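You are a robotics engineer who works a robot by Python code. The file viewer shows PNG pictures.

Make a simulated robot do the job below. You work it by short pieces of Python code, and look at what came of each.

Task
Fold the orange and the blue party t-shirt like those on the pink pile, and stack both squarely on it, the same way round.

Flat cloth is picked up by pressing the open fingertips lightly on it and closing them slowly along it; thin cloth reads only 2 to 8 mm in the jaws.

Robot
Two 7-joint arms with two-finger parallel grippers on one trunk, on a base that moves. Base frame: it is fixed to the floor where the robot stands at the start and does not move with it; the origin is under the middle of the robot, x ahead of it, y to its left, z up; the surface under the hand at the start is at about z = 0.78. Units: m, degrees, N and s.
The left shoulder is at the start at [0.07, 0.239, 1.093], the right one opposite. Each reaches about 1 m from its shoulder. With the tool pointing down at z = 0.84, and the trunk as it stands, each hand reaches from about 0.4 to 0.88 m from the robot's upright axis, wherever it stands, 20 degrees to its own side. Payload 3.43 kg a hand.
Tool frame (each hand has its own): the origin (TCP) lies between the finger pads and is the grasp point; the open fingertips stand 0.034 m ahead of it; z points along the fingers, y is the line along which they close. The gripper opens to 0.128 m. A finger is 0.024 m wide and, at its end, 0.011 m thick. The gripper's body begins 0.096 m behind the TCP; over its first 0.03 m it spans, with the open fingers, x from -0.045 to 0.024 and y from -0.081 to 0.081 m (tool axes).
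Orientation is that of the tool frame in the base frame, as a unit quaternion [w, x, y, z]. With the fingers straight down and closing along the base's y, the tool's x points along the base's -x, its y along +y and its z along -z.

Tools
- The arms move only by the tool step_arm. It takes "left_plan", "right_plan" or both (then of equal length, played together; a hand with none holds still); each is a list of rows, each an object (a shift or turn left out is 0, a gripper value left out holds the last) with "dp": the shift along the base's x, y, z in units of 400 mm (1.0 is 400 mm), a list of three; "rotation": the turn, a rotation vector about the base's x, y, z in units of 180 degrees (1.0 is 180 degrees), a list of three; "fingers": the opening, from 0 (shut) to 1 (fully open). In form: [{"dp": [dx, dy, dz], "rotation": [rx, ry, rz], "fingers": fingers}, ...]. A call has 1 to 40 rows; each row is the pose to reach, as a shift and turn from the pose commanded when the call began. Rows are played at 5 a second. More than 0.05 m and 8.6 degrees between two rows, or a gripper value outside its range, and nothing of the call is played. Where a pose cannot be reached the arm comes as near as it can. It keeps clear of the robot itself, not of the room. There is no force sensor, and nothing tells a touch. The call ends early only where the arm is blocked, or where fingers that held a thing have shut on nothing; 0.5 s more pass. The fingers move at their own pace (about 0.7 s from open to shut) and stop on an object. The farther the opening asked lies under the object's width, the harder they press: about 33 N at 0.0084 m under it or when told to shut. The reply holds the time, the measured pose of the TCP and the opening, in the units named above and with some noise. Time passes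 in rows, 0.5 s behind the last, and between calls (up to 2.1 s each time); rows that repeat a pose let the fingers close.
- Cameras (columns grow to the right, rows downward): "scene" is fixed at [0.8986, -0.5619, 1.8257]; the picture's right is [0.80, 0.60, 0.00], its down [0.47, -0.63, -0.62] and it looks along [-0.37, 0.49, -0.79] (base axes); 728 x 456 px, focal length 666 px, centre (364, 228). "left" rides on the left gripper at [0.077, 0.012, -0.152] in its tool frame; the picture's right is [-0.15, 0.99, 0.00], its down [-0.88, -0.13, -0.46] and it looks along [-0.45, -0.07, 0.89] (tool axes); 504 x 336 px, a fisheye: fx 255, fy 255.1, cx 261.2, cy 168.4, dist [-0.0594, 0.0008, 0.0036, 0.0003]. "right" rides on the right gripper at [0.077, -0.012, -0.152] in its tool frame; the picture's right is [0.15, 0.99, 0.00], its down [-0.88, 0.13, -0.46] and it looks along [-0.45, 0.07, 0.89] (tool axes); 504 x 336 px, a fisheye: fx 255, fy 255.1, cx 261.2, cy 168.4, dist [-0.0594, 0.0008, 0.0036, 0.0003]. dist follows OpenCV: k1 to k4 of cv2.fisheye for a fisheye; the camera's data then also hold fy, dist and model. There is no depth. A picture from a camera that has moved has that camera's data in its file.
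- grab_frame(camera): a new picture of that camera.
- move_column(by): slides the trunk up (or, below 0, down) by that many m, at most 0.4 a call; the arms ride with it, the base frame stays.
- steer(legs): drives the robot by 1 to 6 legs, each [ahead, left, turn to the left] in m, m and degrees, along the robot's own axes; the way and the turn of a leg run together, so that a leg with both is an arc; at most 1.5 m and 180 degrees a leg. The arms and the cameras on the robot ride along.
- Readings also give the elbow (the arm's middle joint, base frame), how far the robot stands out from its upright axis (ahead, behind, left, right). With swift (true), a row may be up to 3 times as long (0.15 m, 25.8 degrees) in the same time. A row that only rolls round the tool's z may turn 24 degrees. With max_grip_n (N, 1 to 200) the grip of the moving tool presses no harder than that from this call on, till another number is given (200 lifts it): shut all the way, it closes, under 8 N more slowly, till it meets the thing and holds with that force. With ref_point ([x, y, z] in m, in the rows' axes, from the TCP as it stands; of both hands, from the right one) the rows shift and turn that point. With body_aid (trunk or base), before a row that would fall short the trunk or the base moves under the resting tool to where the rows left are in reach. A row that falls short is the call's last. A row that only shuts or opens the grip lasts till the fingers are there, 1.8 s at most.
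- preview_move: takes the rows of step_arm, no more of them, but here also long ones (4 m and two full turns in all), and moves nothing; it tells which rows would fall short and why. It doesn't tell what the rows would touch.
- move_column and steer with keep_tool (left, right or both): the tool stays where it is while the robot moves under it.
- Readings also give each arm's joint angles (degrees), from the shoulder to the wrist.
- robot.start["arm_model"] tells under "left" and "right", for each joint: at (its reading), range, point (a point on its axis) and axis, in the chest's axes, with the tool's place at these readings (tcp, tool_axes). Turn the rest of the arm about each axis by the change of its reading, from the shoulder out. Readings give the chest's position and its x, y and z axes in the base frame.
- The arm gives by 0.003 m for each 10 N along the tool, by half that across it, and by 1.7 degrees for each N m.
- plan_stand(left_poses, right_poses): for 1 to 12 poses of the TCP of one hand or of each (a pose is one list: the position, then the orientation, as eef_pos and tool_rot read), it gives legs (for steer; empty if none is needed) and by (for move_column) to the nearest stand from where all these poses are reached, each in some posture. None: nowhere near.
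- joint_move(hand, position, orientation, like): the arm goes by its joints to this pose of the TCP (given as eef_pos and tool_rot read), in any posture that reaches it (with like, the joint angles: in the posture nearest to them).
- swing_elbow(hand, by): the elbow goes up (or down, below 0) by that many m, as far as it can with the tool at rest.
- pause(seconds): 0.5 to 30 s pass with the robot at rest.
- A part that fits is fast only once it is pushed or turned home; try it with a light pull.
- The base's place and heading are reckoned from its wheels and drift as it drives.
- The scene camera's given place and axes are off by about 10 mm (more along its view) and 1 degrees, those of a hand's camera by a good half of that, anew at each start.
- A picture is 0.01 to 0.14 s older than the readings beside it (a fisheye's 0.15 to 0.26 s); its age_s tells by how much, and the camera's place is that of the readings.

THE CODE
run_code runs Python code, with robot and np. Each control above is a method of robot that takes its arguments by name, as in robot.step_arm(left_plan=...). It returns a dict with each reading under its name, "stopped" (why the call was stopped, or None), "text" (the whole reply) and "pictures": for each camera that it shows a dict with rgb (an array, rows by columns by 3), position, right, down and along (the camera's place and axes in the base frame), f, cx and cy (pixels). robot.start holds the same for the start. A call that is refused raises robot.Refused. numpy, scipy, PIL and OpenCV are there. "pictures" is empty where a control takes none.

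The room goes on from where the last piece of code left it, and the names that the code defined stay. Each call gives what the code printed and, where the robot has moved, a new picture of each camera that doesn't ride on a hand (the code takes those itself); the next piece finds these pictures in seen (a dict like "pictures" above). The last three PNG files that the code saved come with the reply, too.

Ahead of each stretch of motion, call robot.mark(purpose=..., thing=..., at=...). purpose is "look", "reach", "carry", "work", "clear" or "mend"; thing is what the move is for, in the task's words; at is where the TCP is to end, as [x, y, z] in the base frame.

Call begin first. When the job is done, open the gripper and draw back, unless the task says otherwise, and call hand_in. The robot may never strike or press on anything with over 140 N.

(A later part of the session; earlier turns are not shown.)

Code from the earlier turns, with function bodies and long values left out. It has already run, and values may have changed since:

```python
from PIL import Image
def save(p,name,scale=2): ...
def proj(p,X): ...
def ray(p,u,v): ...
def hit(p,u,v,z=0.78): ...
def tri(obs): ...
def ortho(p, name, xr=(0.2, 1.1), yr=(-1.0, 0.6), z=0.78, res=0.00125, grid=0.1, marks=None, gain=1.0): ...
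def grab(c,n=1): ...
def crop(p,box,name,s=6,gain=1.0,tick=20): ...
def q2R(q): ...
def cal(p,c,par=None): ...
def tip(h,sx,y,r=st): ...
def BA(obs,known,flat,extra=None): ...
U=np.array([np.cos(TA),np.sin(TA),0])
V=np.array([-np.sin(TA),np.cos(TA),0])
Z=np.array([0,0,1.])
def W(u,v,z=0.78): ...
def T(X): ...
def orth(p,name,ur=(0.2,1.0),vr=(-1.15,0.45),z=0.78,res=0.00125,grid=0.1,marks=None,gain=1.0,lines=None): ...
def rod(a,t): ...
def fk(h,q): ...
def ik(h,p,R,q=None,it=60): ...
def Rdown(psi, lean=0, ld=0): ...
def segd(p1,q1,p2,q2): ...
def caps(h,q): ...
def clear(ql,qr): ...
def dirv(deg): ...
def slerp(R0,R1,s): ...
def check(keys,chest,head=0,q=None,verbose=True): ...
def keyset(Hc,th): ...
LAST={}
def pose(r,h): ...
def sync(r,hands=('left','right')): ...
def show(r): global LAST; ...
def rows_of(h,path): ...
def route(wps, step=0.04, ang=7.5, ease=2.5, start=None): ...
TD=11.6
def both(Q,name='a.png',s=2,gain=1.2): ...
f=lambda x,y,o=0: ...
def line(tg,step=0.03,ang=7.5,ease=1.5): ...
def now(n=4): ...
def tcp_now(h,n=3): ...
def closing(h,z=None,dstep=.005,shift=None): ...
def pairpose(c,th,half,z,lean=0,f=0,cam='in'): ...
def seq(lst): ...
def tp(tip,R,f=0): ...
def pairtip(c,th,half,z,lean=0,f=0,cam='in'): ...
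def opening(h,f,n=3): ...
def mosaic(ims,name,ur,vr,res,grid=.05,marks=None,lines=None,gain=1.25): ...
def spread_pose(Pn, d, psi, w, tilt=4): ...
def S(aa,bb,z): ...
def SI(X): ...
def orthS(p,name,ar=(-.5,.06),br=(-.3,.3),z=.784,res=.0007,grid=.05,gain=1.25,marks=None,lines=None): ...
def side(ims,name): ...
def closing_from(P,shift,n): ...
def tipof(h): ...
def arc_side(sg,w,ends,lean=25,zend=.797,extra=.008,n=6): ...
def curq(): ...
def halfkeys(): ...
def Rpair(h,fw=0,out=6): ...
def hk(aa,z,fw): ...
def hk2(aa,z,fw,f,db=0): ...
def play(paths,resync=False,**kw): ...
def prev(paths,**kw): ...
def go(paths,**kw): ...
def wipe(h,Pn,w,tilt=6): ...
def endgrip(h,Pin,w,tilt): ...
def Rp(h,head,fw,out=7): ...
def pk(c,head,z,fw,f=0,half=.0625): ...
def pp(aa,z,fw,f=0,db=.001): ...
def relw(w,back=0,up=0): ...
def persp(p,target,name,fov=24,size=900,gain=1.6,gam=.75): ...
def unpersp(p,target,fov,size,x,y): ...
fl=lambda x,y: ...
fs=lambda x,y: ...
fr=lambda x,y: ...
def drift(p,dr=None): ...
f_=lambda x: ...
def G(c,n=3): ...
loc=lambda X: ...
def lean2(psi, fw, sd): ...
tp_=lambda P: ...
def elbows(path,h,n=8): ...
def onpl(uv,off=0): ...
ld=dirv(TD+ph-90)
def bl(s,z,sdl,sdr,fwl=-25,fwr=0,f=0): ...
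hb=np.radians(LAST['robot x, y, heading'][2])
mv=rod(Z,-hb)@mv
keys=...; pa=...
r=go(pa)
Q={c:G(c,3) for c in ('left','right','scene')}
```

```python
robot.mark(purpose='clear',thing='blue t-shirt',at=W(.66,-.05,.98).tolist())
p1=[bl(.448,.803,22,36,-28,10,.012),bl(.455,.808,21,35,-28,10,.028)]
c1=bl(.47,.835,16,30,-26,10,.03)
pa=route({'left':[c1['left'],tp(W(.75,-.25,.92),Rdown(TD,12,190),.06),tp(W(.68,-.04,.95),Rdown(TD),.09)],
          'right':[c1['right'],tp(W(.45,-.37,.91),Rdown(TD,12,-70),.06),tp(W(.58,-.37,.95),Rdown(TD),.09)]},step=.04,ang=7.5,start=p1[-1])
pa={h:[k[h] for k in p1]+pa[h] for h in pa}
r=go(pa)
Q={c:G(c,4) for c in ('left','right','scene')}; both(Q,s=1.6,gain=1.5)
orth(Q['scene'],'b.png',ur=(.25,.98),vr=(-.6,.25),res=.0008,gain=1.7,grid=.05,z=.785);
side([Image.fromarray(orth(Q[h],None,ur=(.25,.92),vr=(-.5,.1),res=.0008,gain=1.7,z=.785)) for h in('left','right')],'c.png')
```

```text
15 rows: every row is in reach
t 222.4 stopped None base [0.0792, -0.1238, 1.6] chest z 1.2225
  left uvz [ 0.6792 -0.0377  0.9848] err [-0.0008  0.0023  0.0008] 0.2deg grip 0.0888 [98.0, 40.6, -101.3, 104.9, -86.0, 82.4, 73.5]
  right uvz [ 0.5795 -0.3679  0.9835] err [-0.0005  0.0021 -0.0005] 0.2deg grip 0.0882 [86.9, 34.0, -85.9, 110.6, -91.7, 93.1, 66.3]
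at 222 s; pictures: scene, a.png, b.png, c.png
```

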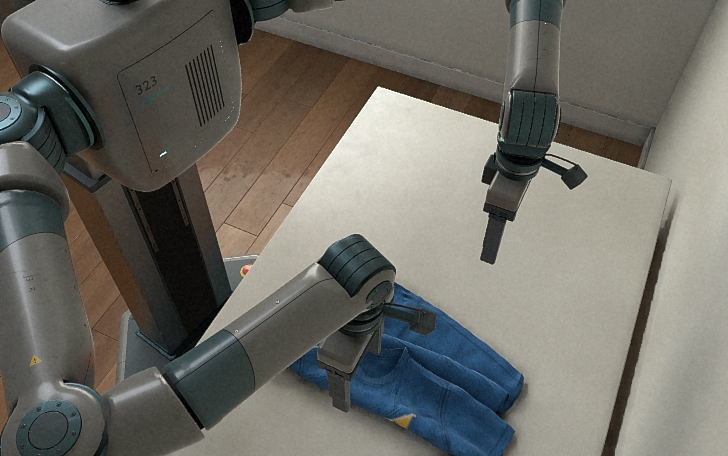

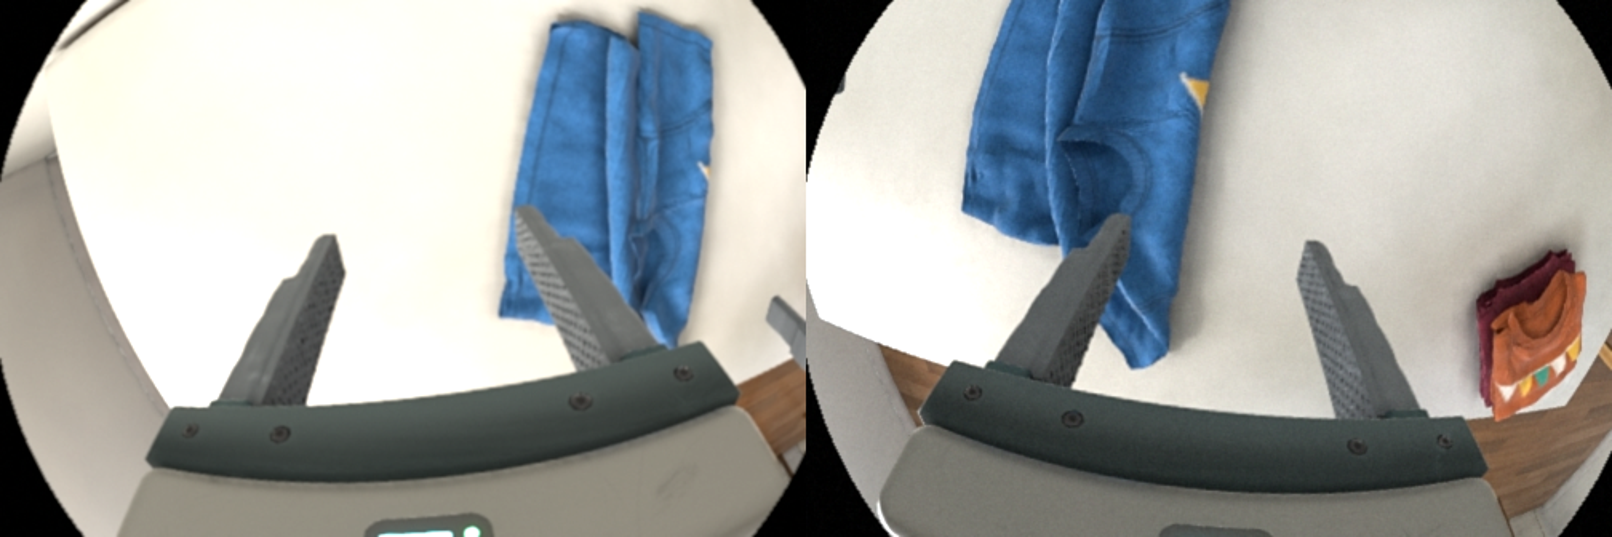

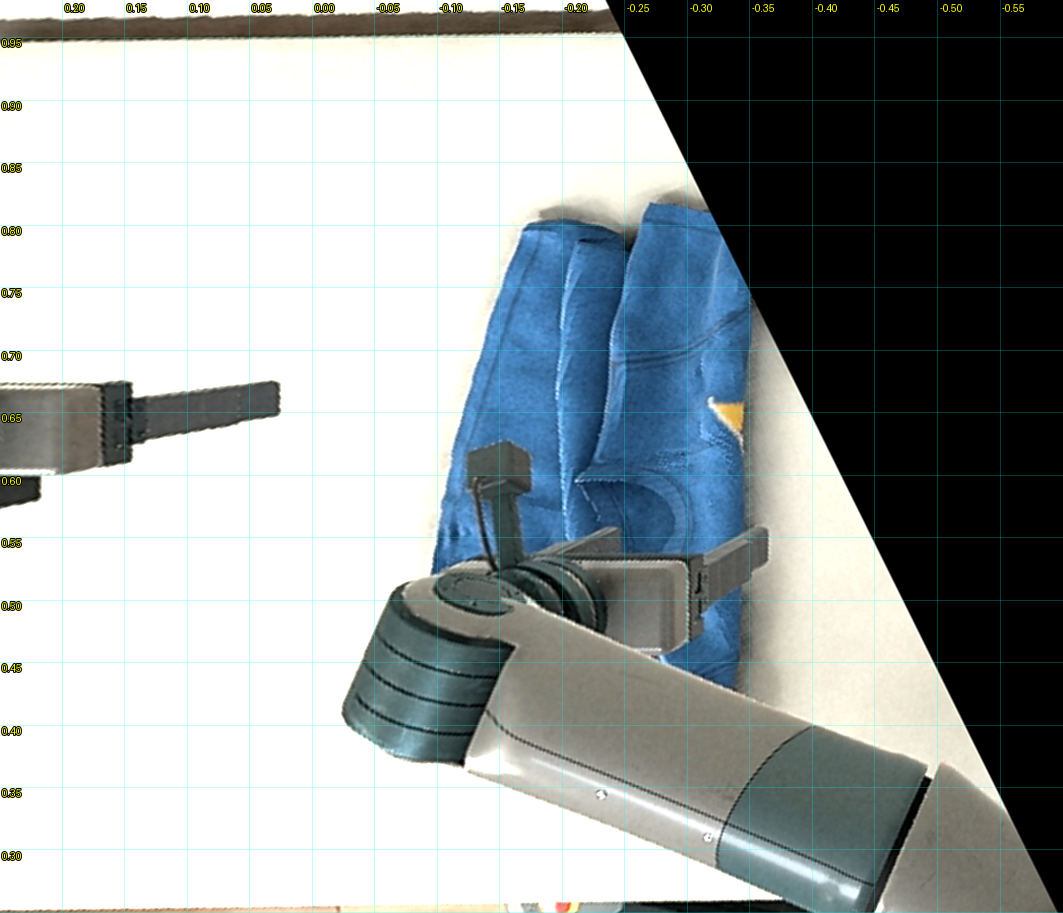

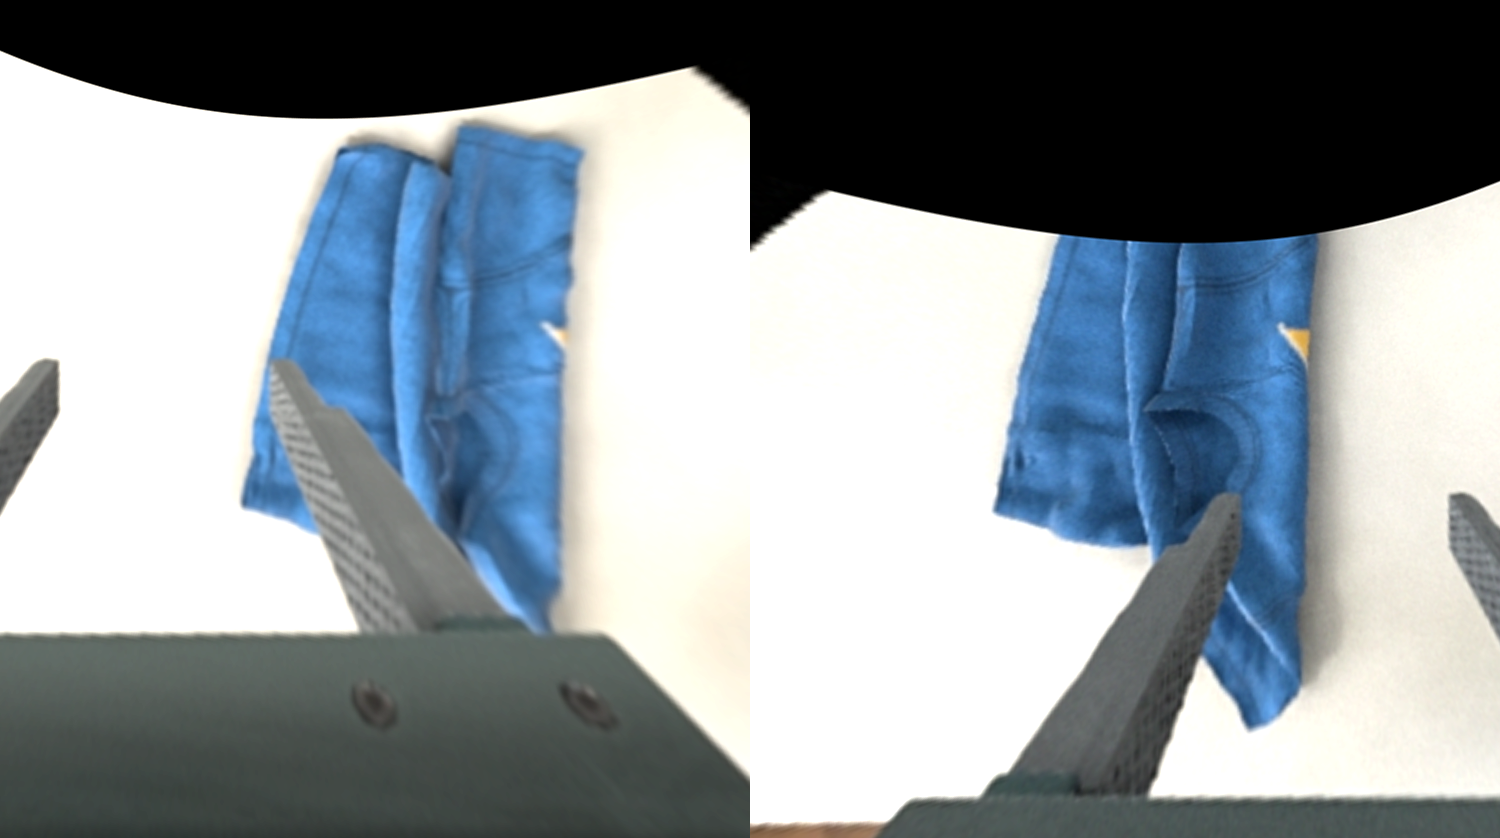

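```python
aB=TD+76
robot.mark(purpose='mend',thing='blue t-shirt, turn the collar flap back',at=W(.645,-.275,.824).tolist())
pa=route({'right':[tp(W(.63,-.30,.88),Rdown(TD-3),.045),tp(W(.645,-.274,.835),Rdown(TD-3),.032)],
          'left':[tp(W(.67,-.02,.92),Rdown(50),.095),tp(W(.66,-.04,.88),Rdown(aB-10),.1)]},step=.035,ang=8)
r=go(pa)
Q2={c:G(c,4) for c in ('left','right')}; both(Q2,s=1.6,gain=1.5)
for zz,nm in((.79,'b.png'),(.805,'c.png')):
    ims=[]
    for p in(Q['right'],Q2['right'],Q['scene']):
        orth(p,'t.png',ur=(.5,.8),vr=(-.37,-.15),res=.0005,gain=1.8,z=zz,grid=.05); ims.append(Image.open('t.png').copy())
    side(ims,nm)
import os; os.remove('t.png')
```

```text
11 rows: every row is in reach
t 225.9 stopped None base [0.0792, -0.1238, 1.6] chest z 1.2217
  left uvz [ 0.6589 -0.0386  0.9147] err [-0.0011  0.0014  0.0007] 0.2deg grip 0.0978 [93.2, 40.5, -105.3, 107.9, -92.2, 76.6, 143.3]
  right uvz [ 0.6447 -0.2717  0.8682] err [-0.0003  0.0023 -0.0008] 0.0deg grip 0.0321 [79.0, 18.0, -91.8, 91.8, -100.9, 85.1, 67.3]
at 226 s; pictures: scene, a.png, b.png, c.png
```

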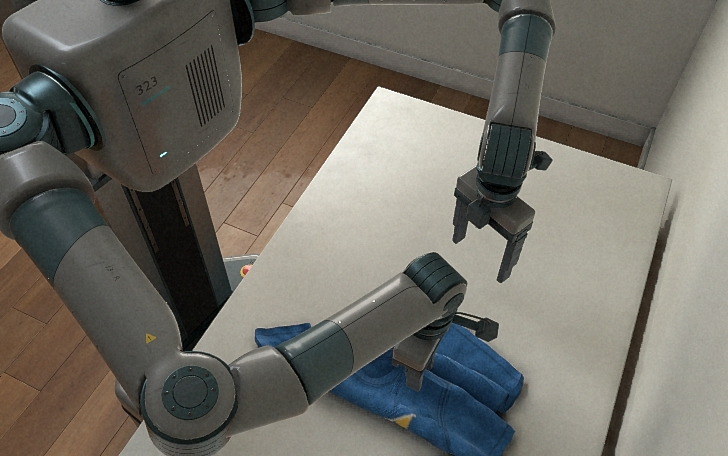

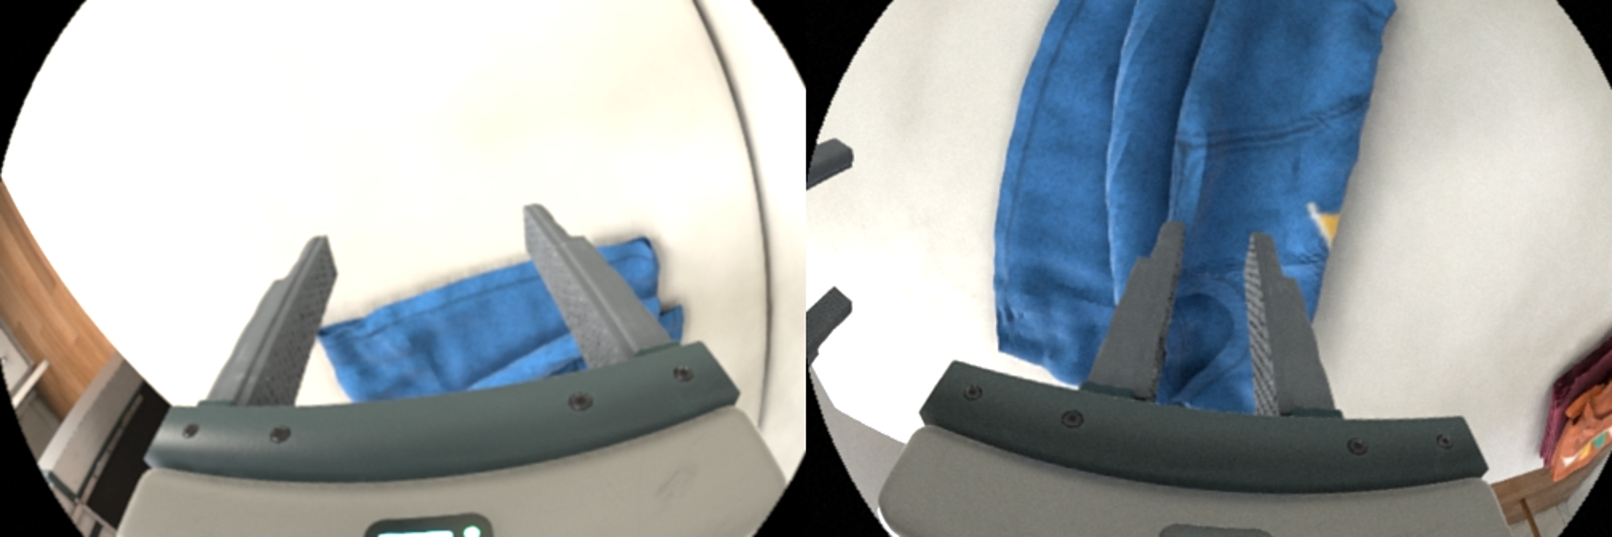

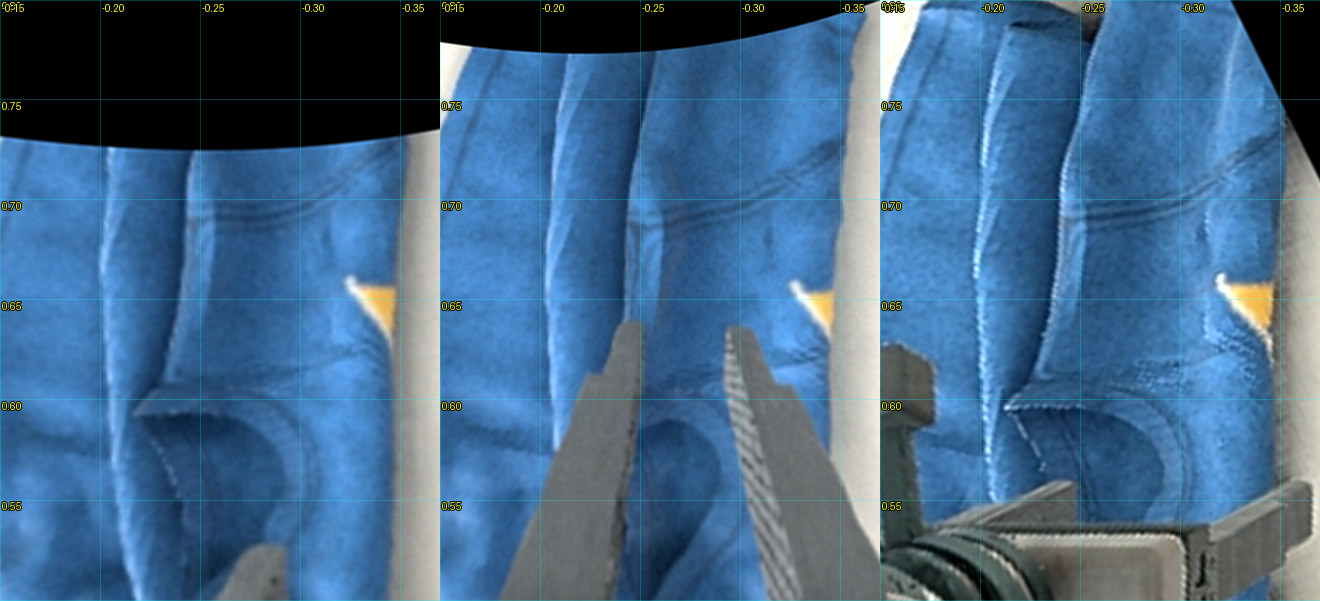

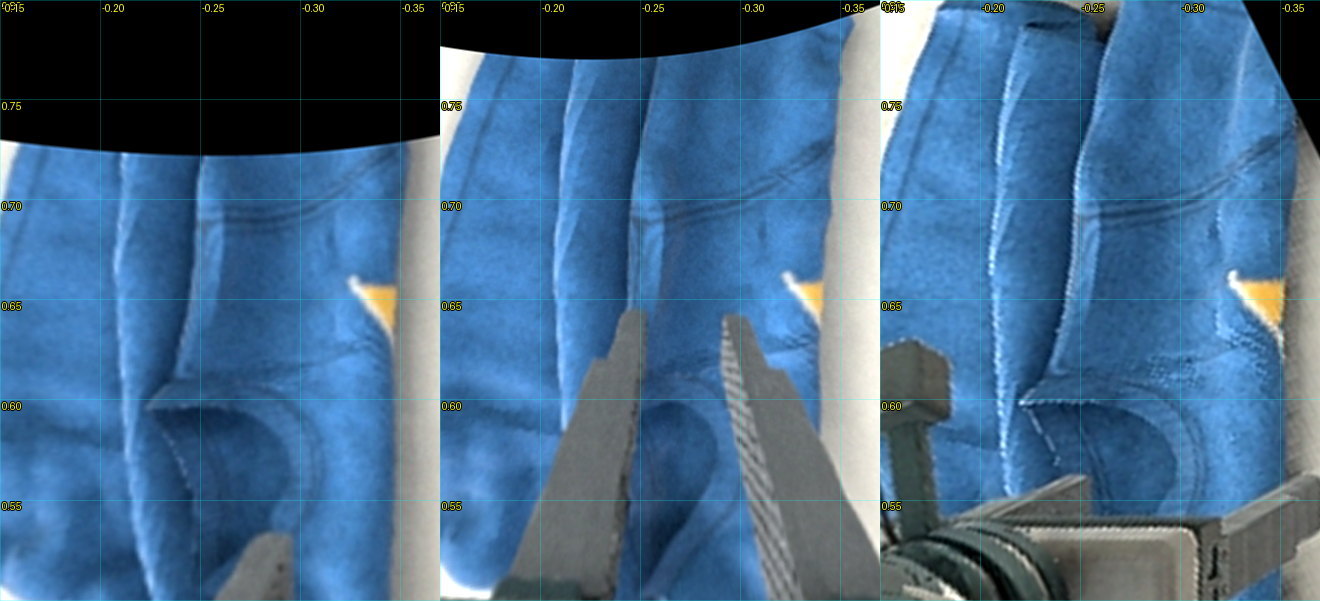

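```python
sync(LAST)
Rf=Rdown(TD-5)
pa=route({'right':[tp(W(.648,-.262,.788),Rf,.032)]},step=.02,ease=1.5)
pa['right']+=closing_from(pa['right'][-1],-.004*V,7)
r=go(pa)
Q2={c:G(c,2) for c in ('right',)}; crop(Q2['right'],(130,40,380,260),'a.png',4,1.8,0)
```

```text
13 rows: every row is in reach
t 230.7 stopped None base [0.0792, -0.1238, 1.6] chest z 1.2217
  left uvz [ 0.6593 -0.0381  0.9143] err [ 0.0004  0.0005 -0.0004] 0.0deg grip 0.0978 [93.1, 40.5, -105.3, 107.8, -92.2, 76.6, 143.3]
  right uvz [ 0.6474 -0.2653  0.8227] err [-0.0006  0.0007  0.0007] 0.4deg grip 0.0021 [75.5, 16.4, -93.4, 88.4, -104.3, 82.4, 68.3]
at 231 s; pictures: scene, a.png
```

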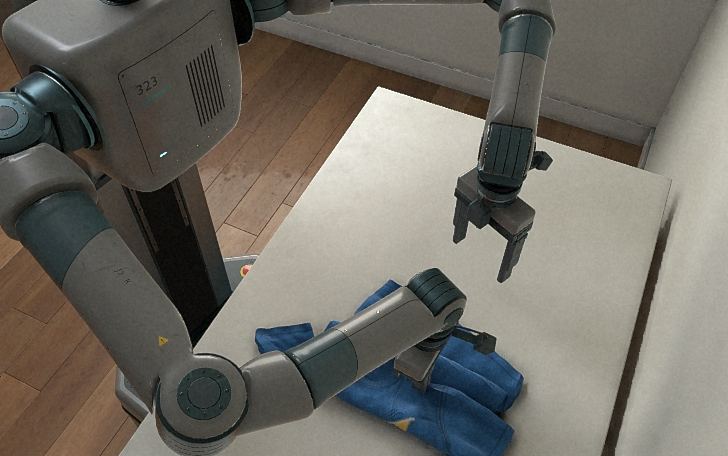

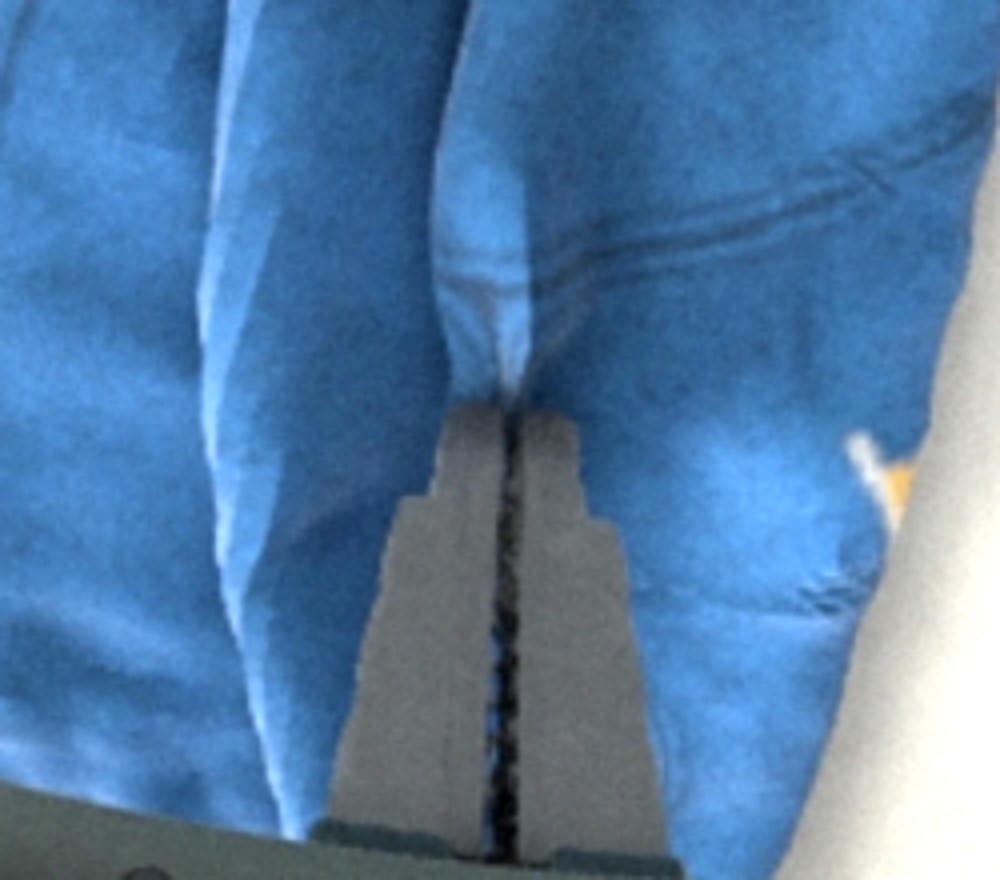

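```python
robot.mark(purpose='mend',thing='blue t-shirt, turn the collar flap back',at=W(.645,-.44,.84).tolist())
dd=TD-90
pa=route({'right':[tp(W(.648,-.285,.838),Rf),tp(W(.648,-.335,.868),Rdown(TD-5,8,dd)),tp(W(.647,-.395,.852),Rdown(TD-5,18,dd)),tp(W(.645,-.432,.812),Rdown(TD-5,25,dd))],
          'left':[tp(W(.658,-.05,.875),Rdown(aB-8),.1),tp(W(.656,-.08,.86),Rdown(aB-4),.1),tp(W(.652,-.125,.84),Rdown(aB),.1),tp(W(.65,-.152,.825),Rdown(aB),.1)]},step=.022,ang=6)
r=go(pa)
Q={c:G(c,3) for c in ('left','right','scene')}; both(Q,s=1.6,gain=1.5)
orth(Q['scene'],'b.png',ur=(.25,.98),vr=(-.6,.25),res=.0008,gain=1.7,grid=.05,z=.785);
```

```text
14 rows: every row is in reach
t 234.8 stopped None base [0.0792, -0.1238, 1.6] chest z 1.224
  left uvz [ 0.6502 -0.1519  0.859 ] err [0.0002 0.0001 0.    ] 0.2deg grip 0.0978 [86.8, 25.7, -105.3, 99.2, -95.9, 73.8, 161.1]
  right uvz [ 0.6447 -0.4473  0.8434] err [-0.0003 -0.0009  0.0006] 0.5deg grip 0.0021 [67.9, 42.2, -79.4, 86.7, -84.7, 71.7, 34.0]
at 235 s; pictures: scene, a.png, b.png
```

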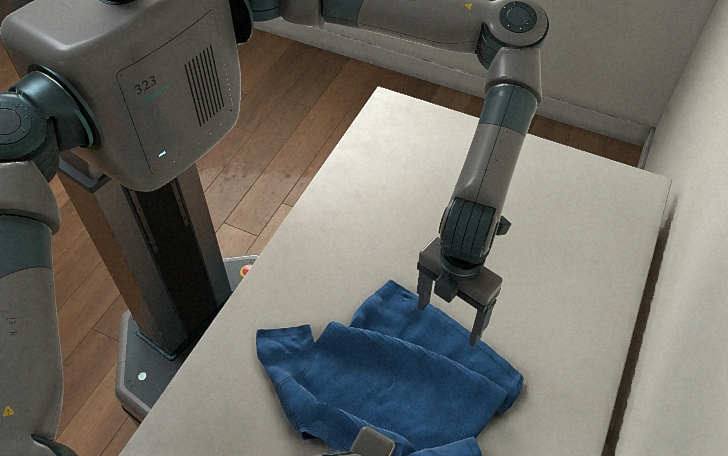

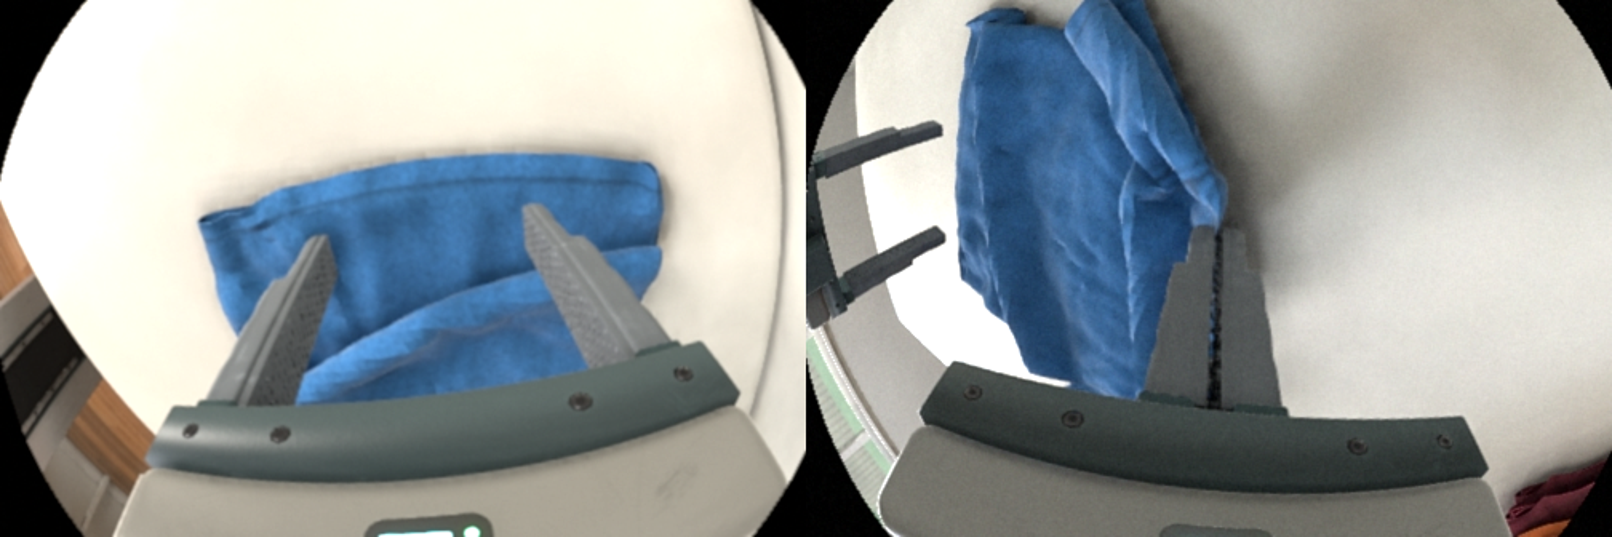

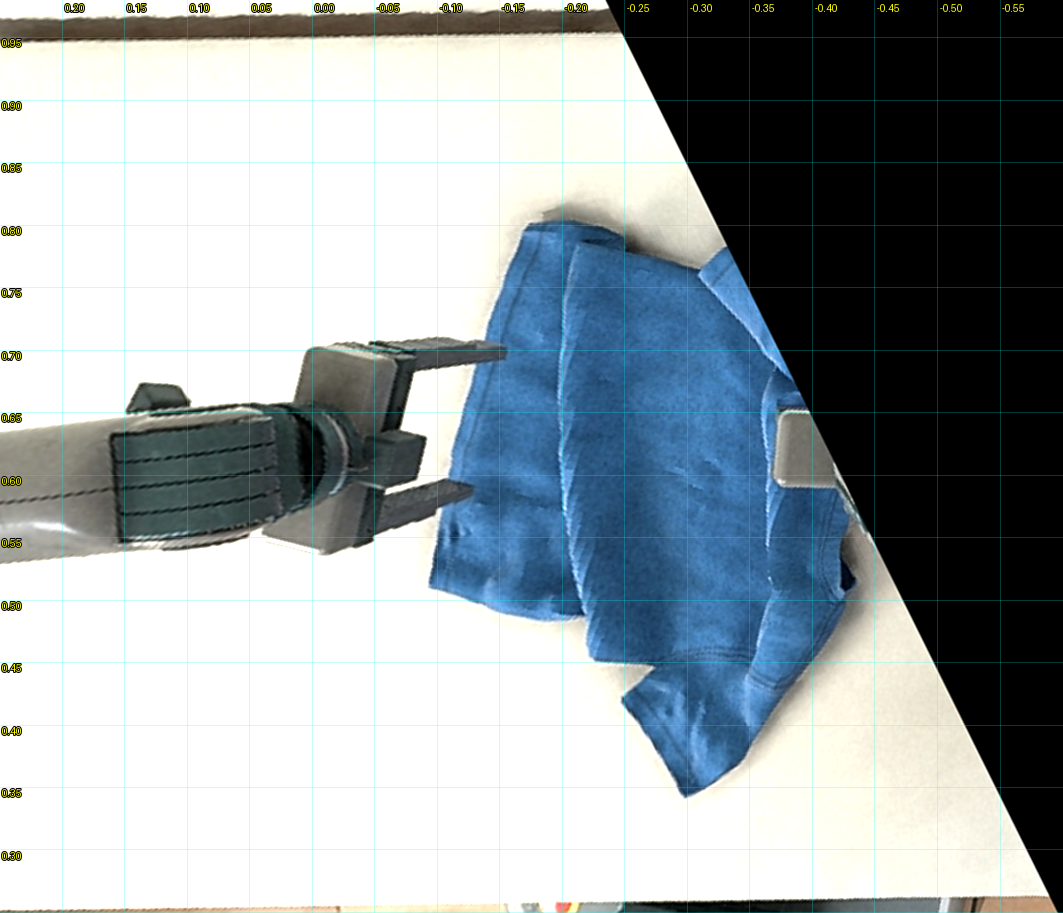

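```python
robot.mark(purpose='mend',thing='blue t-shirt, pull the pleat out',at=W(.638,-.046,.815).tolist())
pa=route({'left':[tp(W(.65,-.152,.7803),Rdown(aB),.1)]},step=.02,ease=1.5)
p2=route({'left':[tp(W(.638,-.044,.7803),Rdown(aB),.1)]},step=.014,start={'left':pa['left'][-1]})
pa['left']+=p2['left']
r=go(pa)
Q={c:G(c,3) for c in ('left','right','scene')}; both(Q,s=1.6,gain=1.5)
orth(Q['scene'],'b.png',ur=(.25,.98),vr=(-.6,.25),res=.0008,gain=1.7,grid=.05,z=.785);
```

```text
15 rows: every row is in reach
t 238.2 stopped None base [0.0792, -0.1238, 1.6] chest z 1.2213
  left uvz [ 0.6384 -0.045   0.8163] err [ 0.0004 -0.001   0.002 ] 0.4deg grip 0.0978 [84.2, 38.8, -108.7, 106.6, -101.4, 69.6, 157.0]
  right uvz [ 0.6449 -0.4468  0.8435] err [-0.0001 -0.0004  0.0007] 0.5deg grip 0.0021 [68.1, 42.1, -79.3, 86.7, -84.6, 71.9, 34.0]
at 238 s; pictures: scene, a.png, b.png
```

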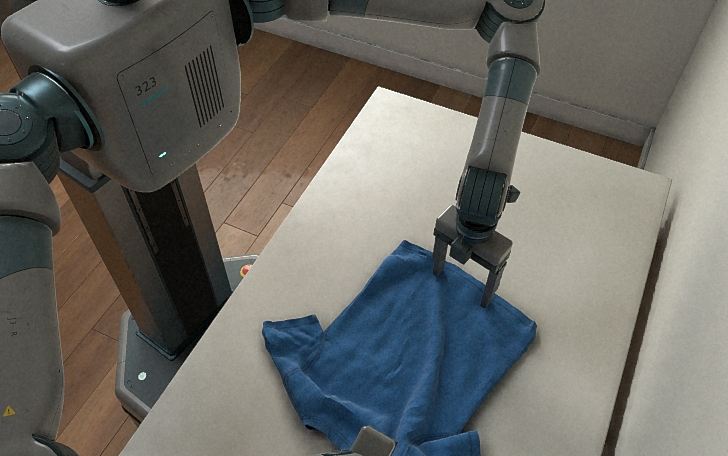

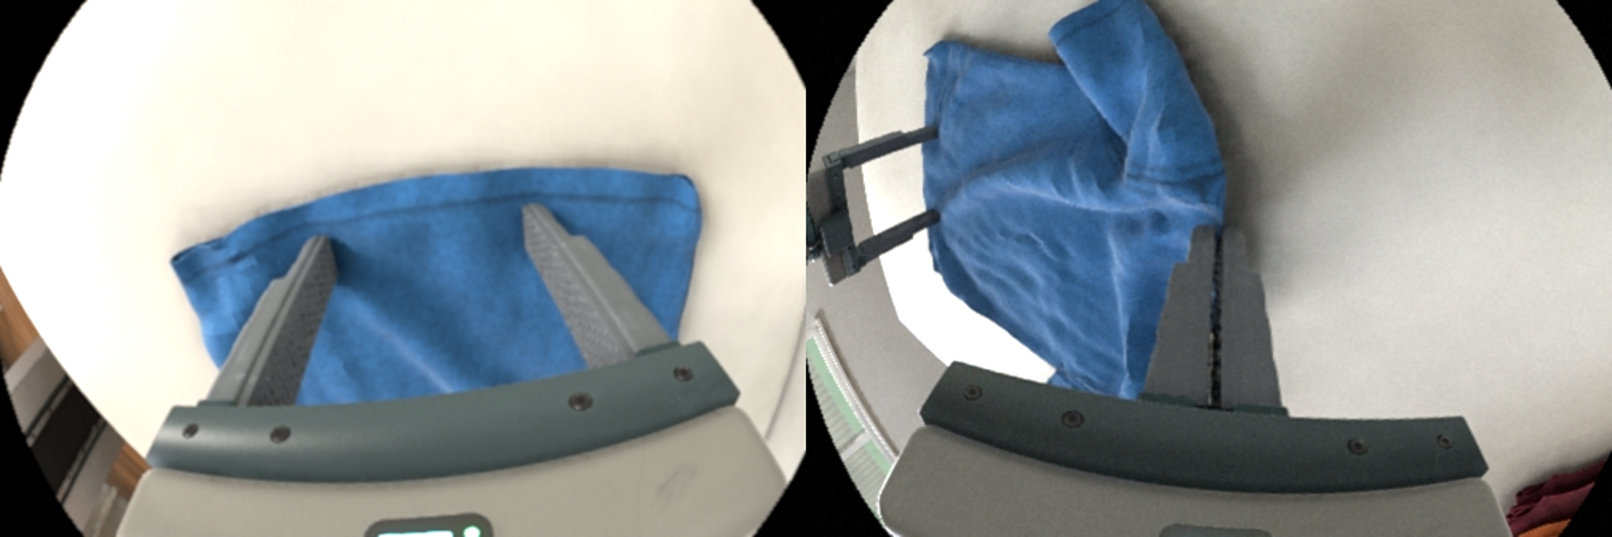

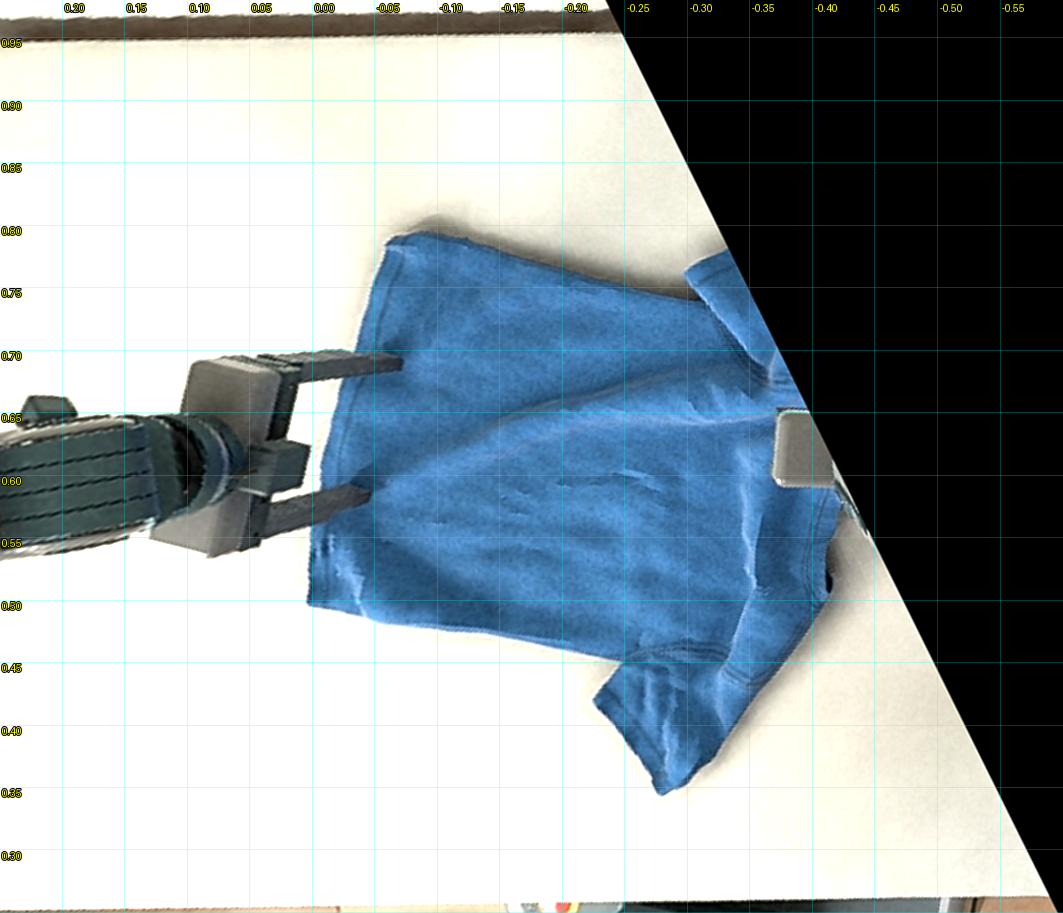

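```python
robot.mark(purpose='clear',thing='blue t-shirt',at=W(.66,-.41,.95).tolist())
op={'right':opening('right',.03,2)}
pa=route({'right':[tp(W(.645,-.465,.812),Rdown(TD-5,22,dd),.032),tp(W(.655,-.46,.86),Rdown(TD-5,12,dd),.06),tp(W(.675,-.41,.92),Rdown(TD-8),.09)]},step=.03,start={'right':op['right'][-1]})
r=go({'right':op['right']+pa['right']})
Q={c:G(c,4) for c in ('right','scene')}
crop(Q['right'],(60,0,400,270),'a.png',3,1.8,0)
orth(Q['right'],'b.png',ur=(.3,.9),vr=(-.6,-.1),res=.0006,gain=1.8,grid=.05,z=.787);
orth(Q['scene'],'c.png',ur=(.3,.9),vr=(-.6,-.1),res=.0006,gain=1.8,grid=.05,z=.787);
```

```text
11 rows: every row is in reach
t 241.4 stopped None base [0.0792, -0.1238, 1.6] chest z 1.2218
  left uvz [ 0.6384 -0.0445  0.8162] err [ 0.0004 -0.0005  0.0019] 0.4deg grip 0.0978 [84.2, 38.8, -108.7, 106.6, -101.5, 69.6, 157.0]
  right uvz [ 0.6747 -0.41    0.9548] err [-0.0003  0.      0.0008] 0.2deg grip 0.09 [85.0, 30.6, -86.4, 90.0, -94.6, 90.8, 56.8]
at 241 s; pictures: scene, a.png, b.png, c.png
```

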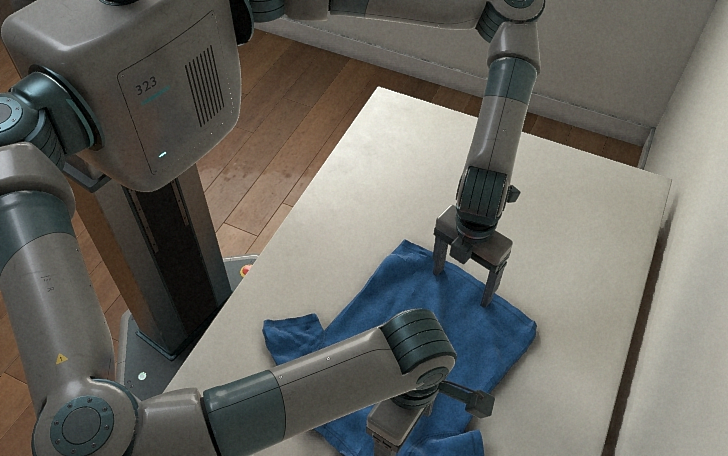

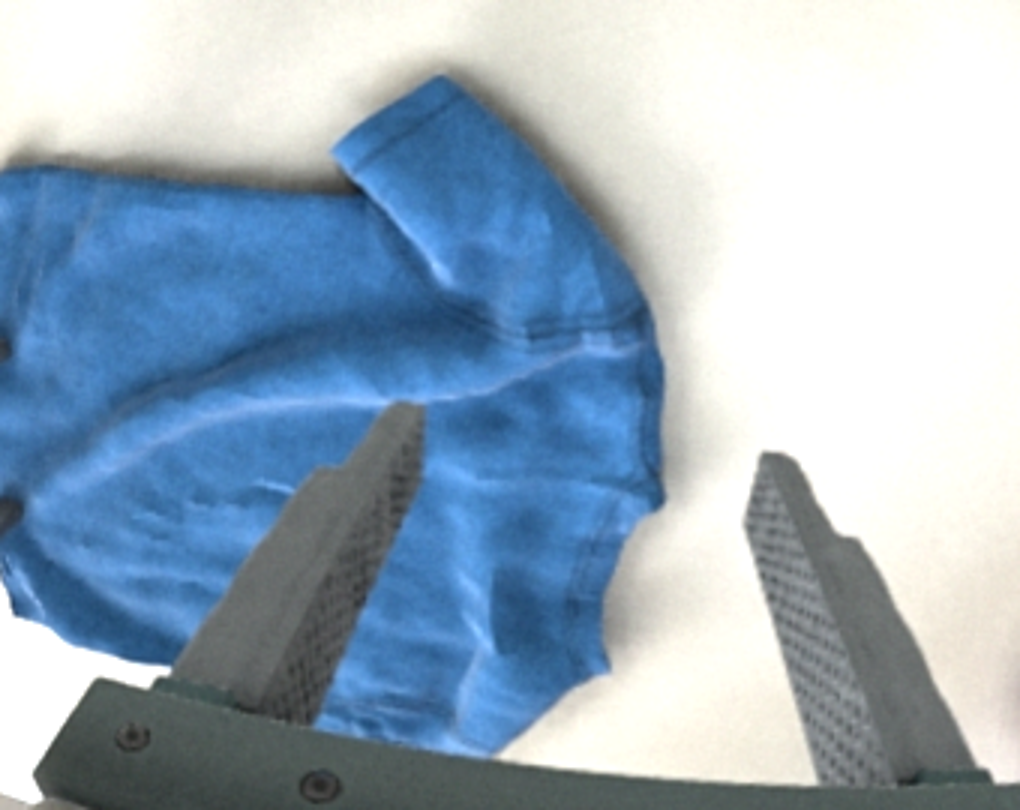

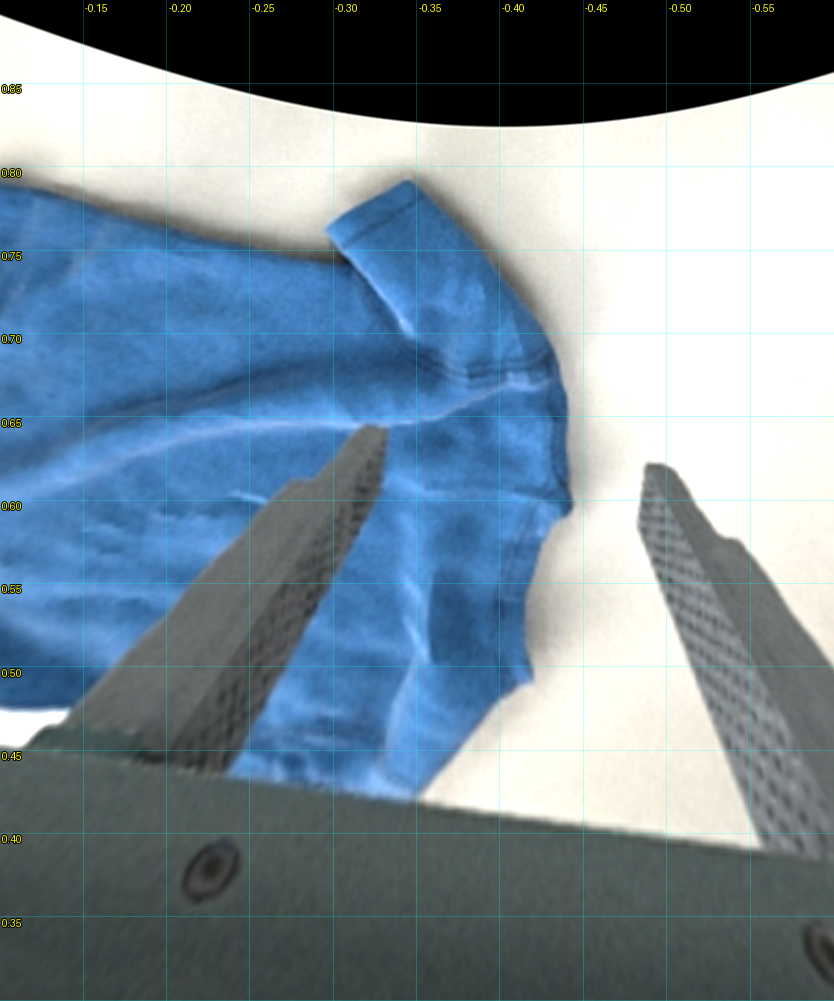

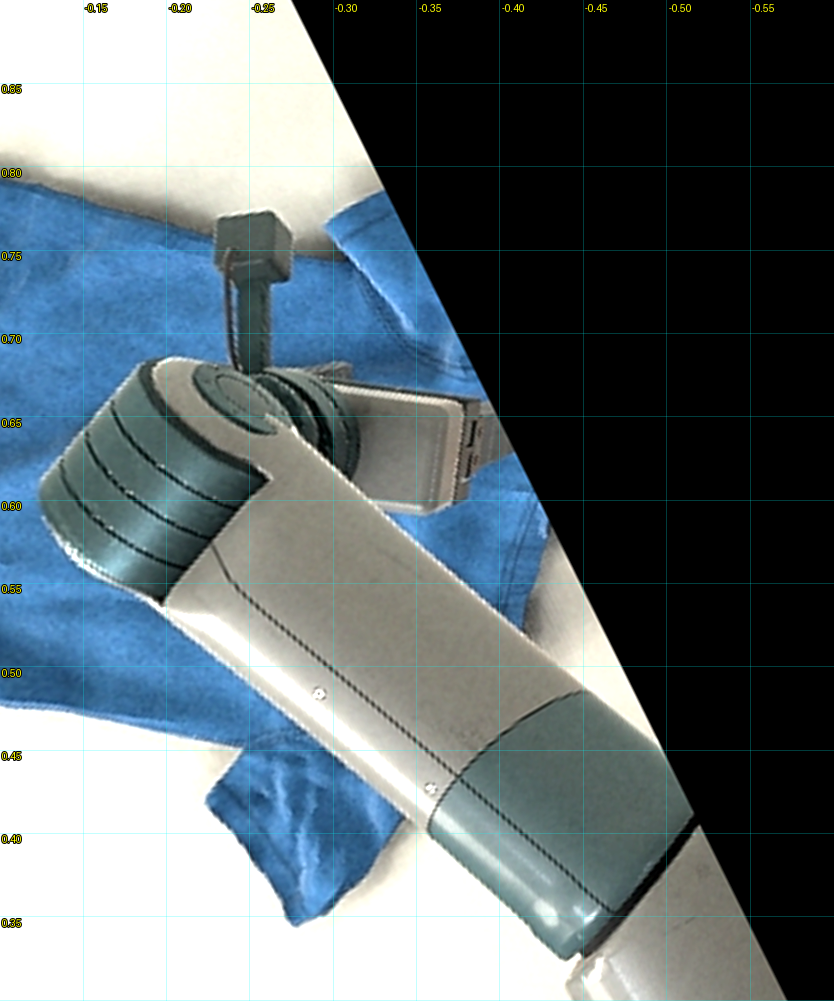

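```python
Hc=W(.645,-.022,0); th=76.4; ps=TD+th; a=dirv(ps); b=dirv(ps+90)
c=W(.555,-.397,0); print(SI(c))
robot.mark(purpose='mend',thing='blue t-shirt, smooth the shoulders',at=(c-.025*a+Z*.815).tolist())
pa=route({'right':[tp(W(.60,-.40,.87),Rdown(55),.11),tp(c+Z*.82,Rdown(ps),.12),tp(c+Z*.7808,Rdown(ps),.12)]},step=.03,ang=8)
pa['right']+=route({'right':[tp(c-.026*a+Z*.7808,Rdown(ps),.12)]},step=.01,ease=1,start={'right':pa['right'][-1]})['right']
p3=route({'right':[tp(c-.028*a+Z*.83,Rdown(ps),.11),tp(W(.68,-.39,.86),Rdown(ps+10),.06),tp(W(.765,-.352,.84),Rdown(ps+20),.032)]},step=.035,start={'right':pa['right'][-1]})
pa['right']+=p3['right']
r=go(pa)
Q={c:G(c,4) for c in ('right','scene')}
crop(Q['right'],(60,0,440,270),'a.png',3,1.8,0)
orthS(Q['right'],'b.png',gain=1.8,z=.787);
orthS(Q['scene'],'c.png',gain=1.8,z=.787);
```

```text
[-0.3856 -0.0007  0.    ]
30 rows: every row is in reach
t 248.0 stopped None base [0.0792, -0.1238, 1.6] chest z 1.2226
  left uvz [ 0.638  -0.0438  0.8162] err [0.     0.0002 0.0019] 0.4deg grip 0.0978 [84.1, 38.8, -108.8, 106.8, -101.6, 69.6, 157.1]
  right uvz [ 0.7652 -0.3514  0.8749] err [0.0002 0.0006 0.0009] 0.1deg grip 0.0321 [81.7, 14.3, -92.1, 62.6, -95.6, 82.4, -57.6]
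at 248 s; pictures: scene, a.png, b.png, c.png
```

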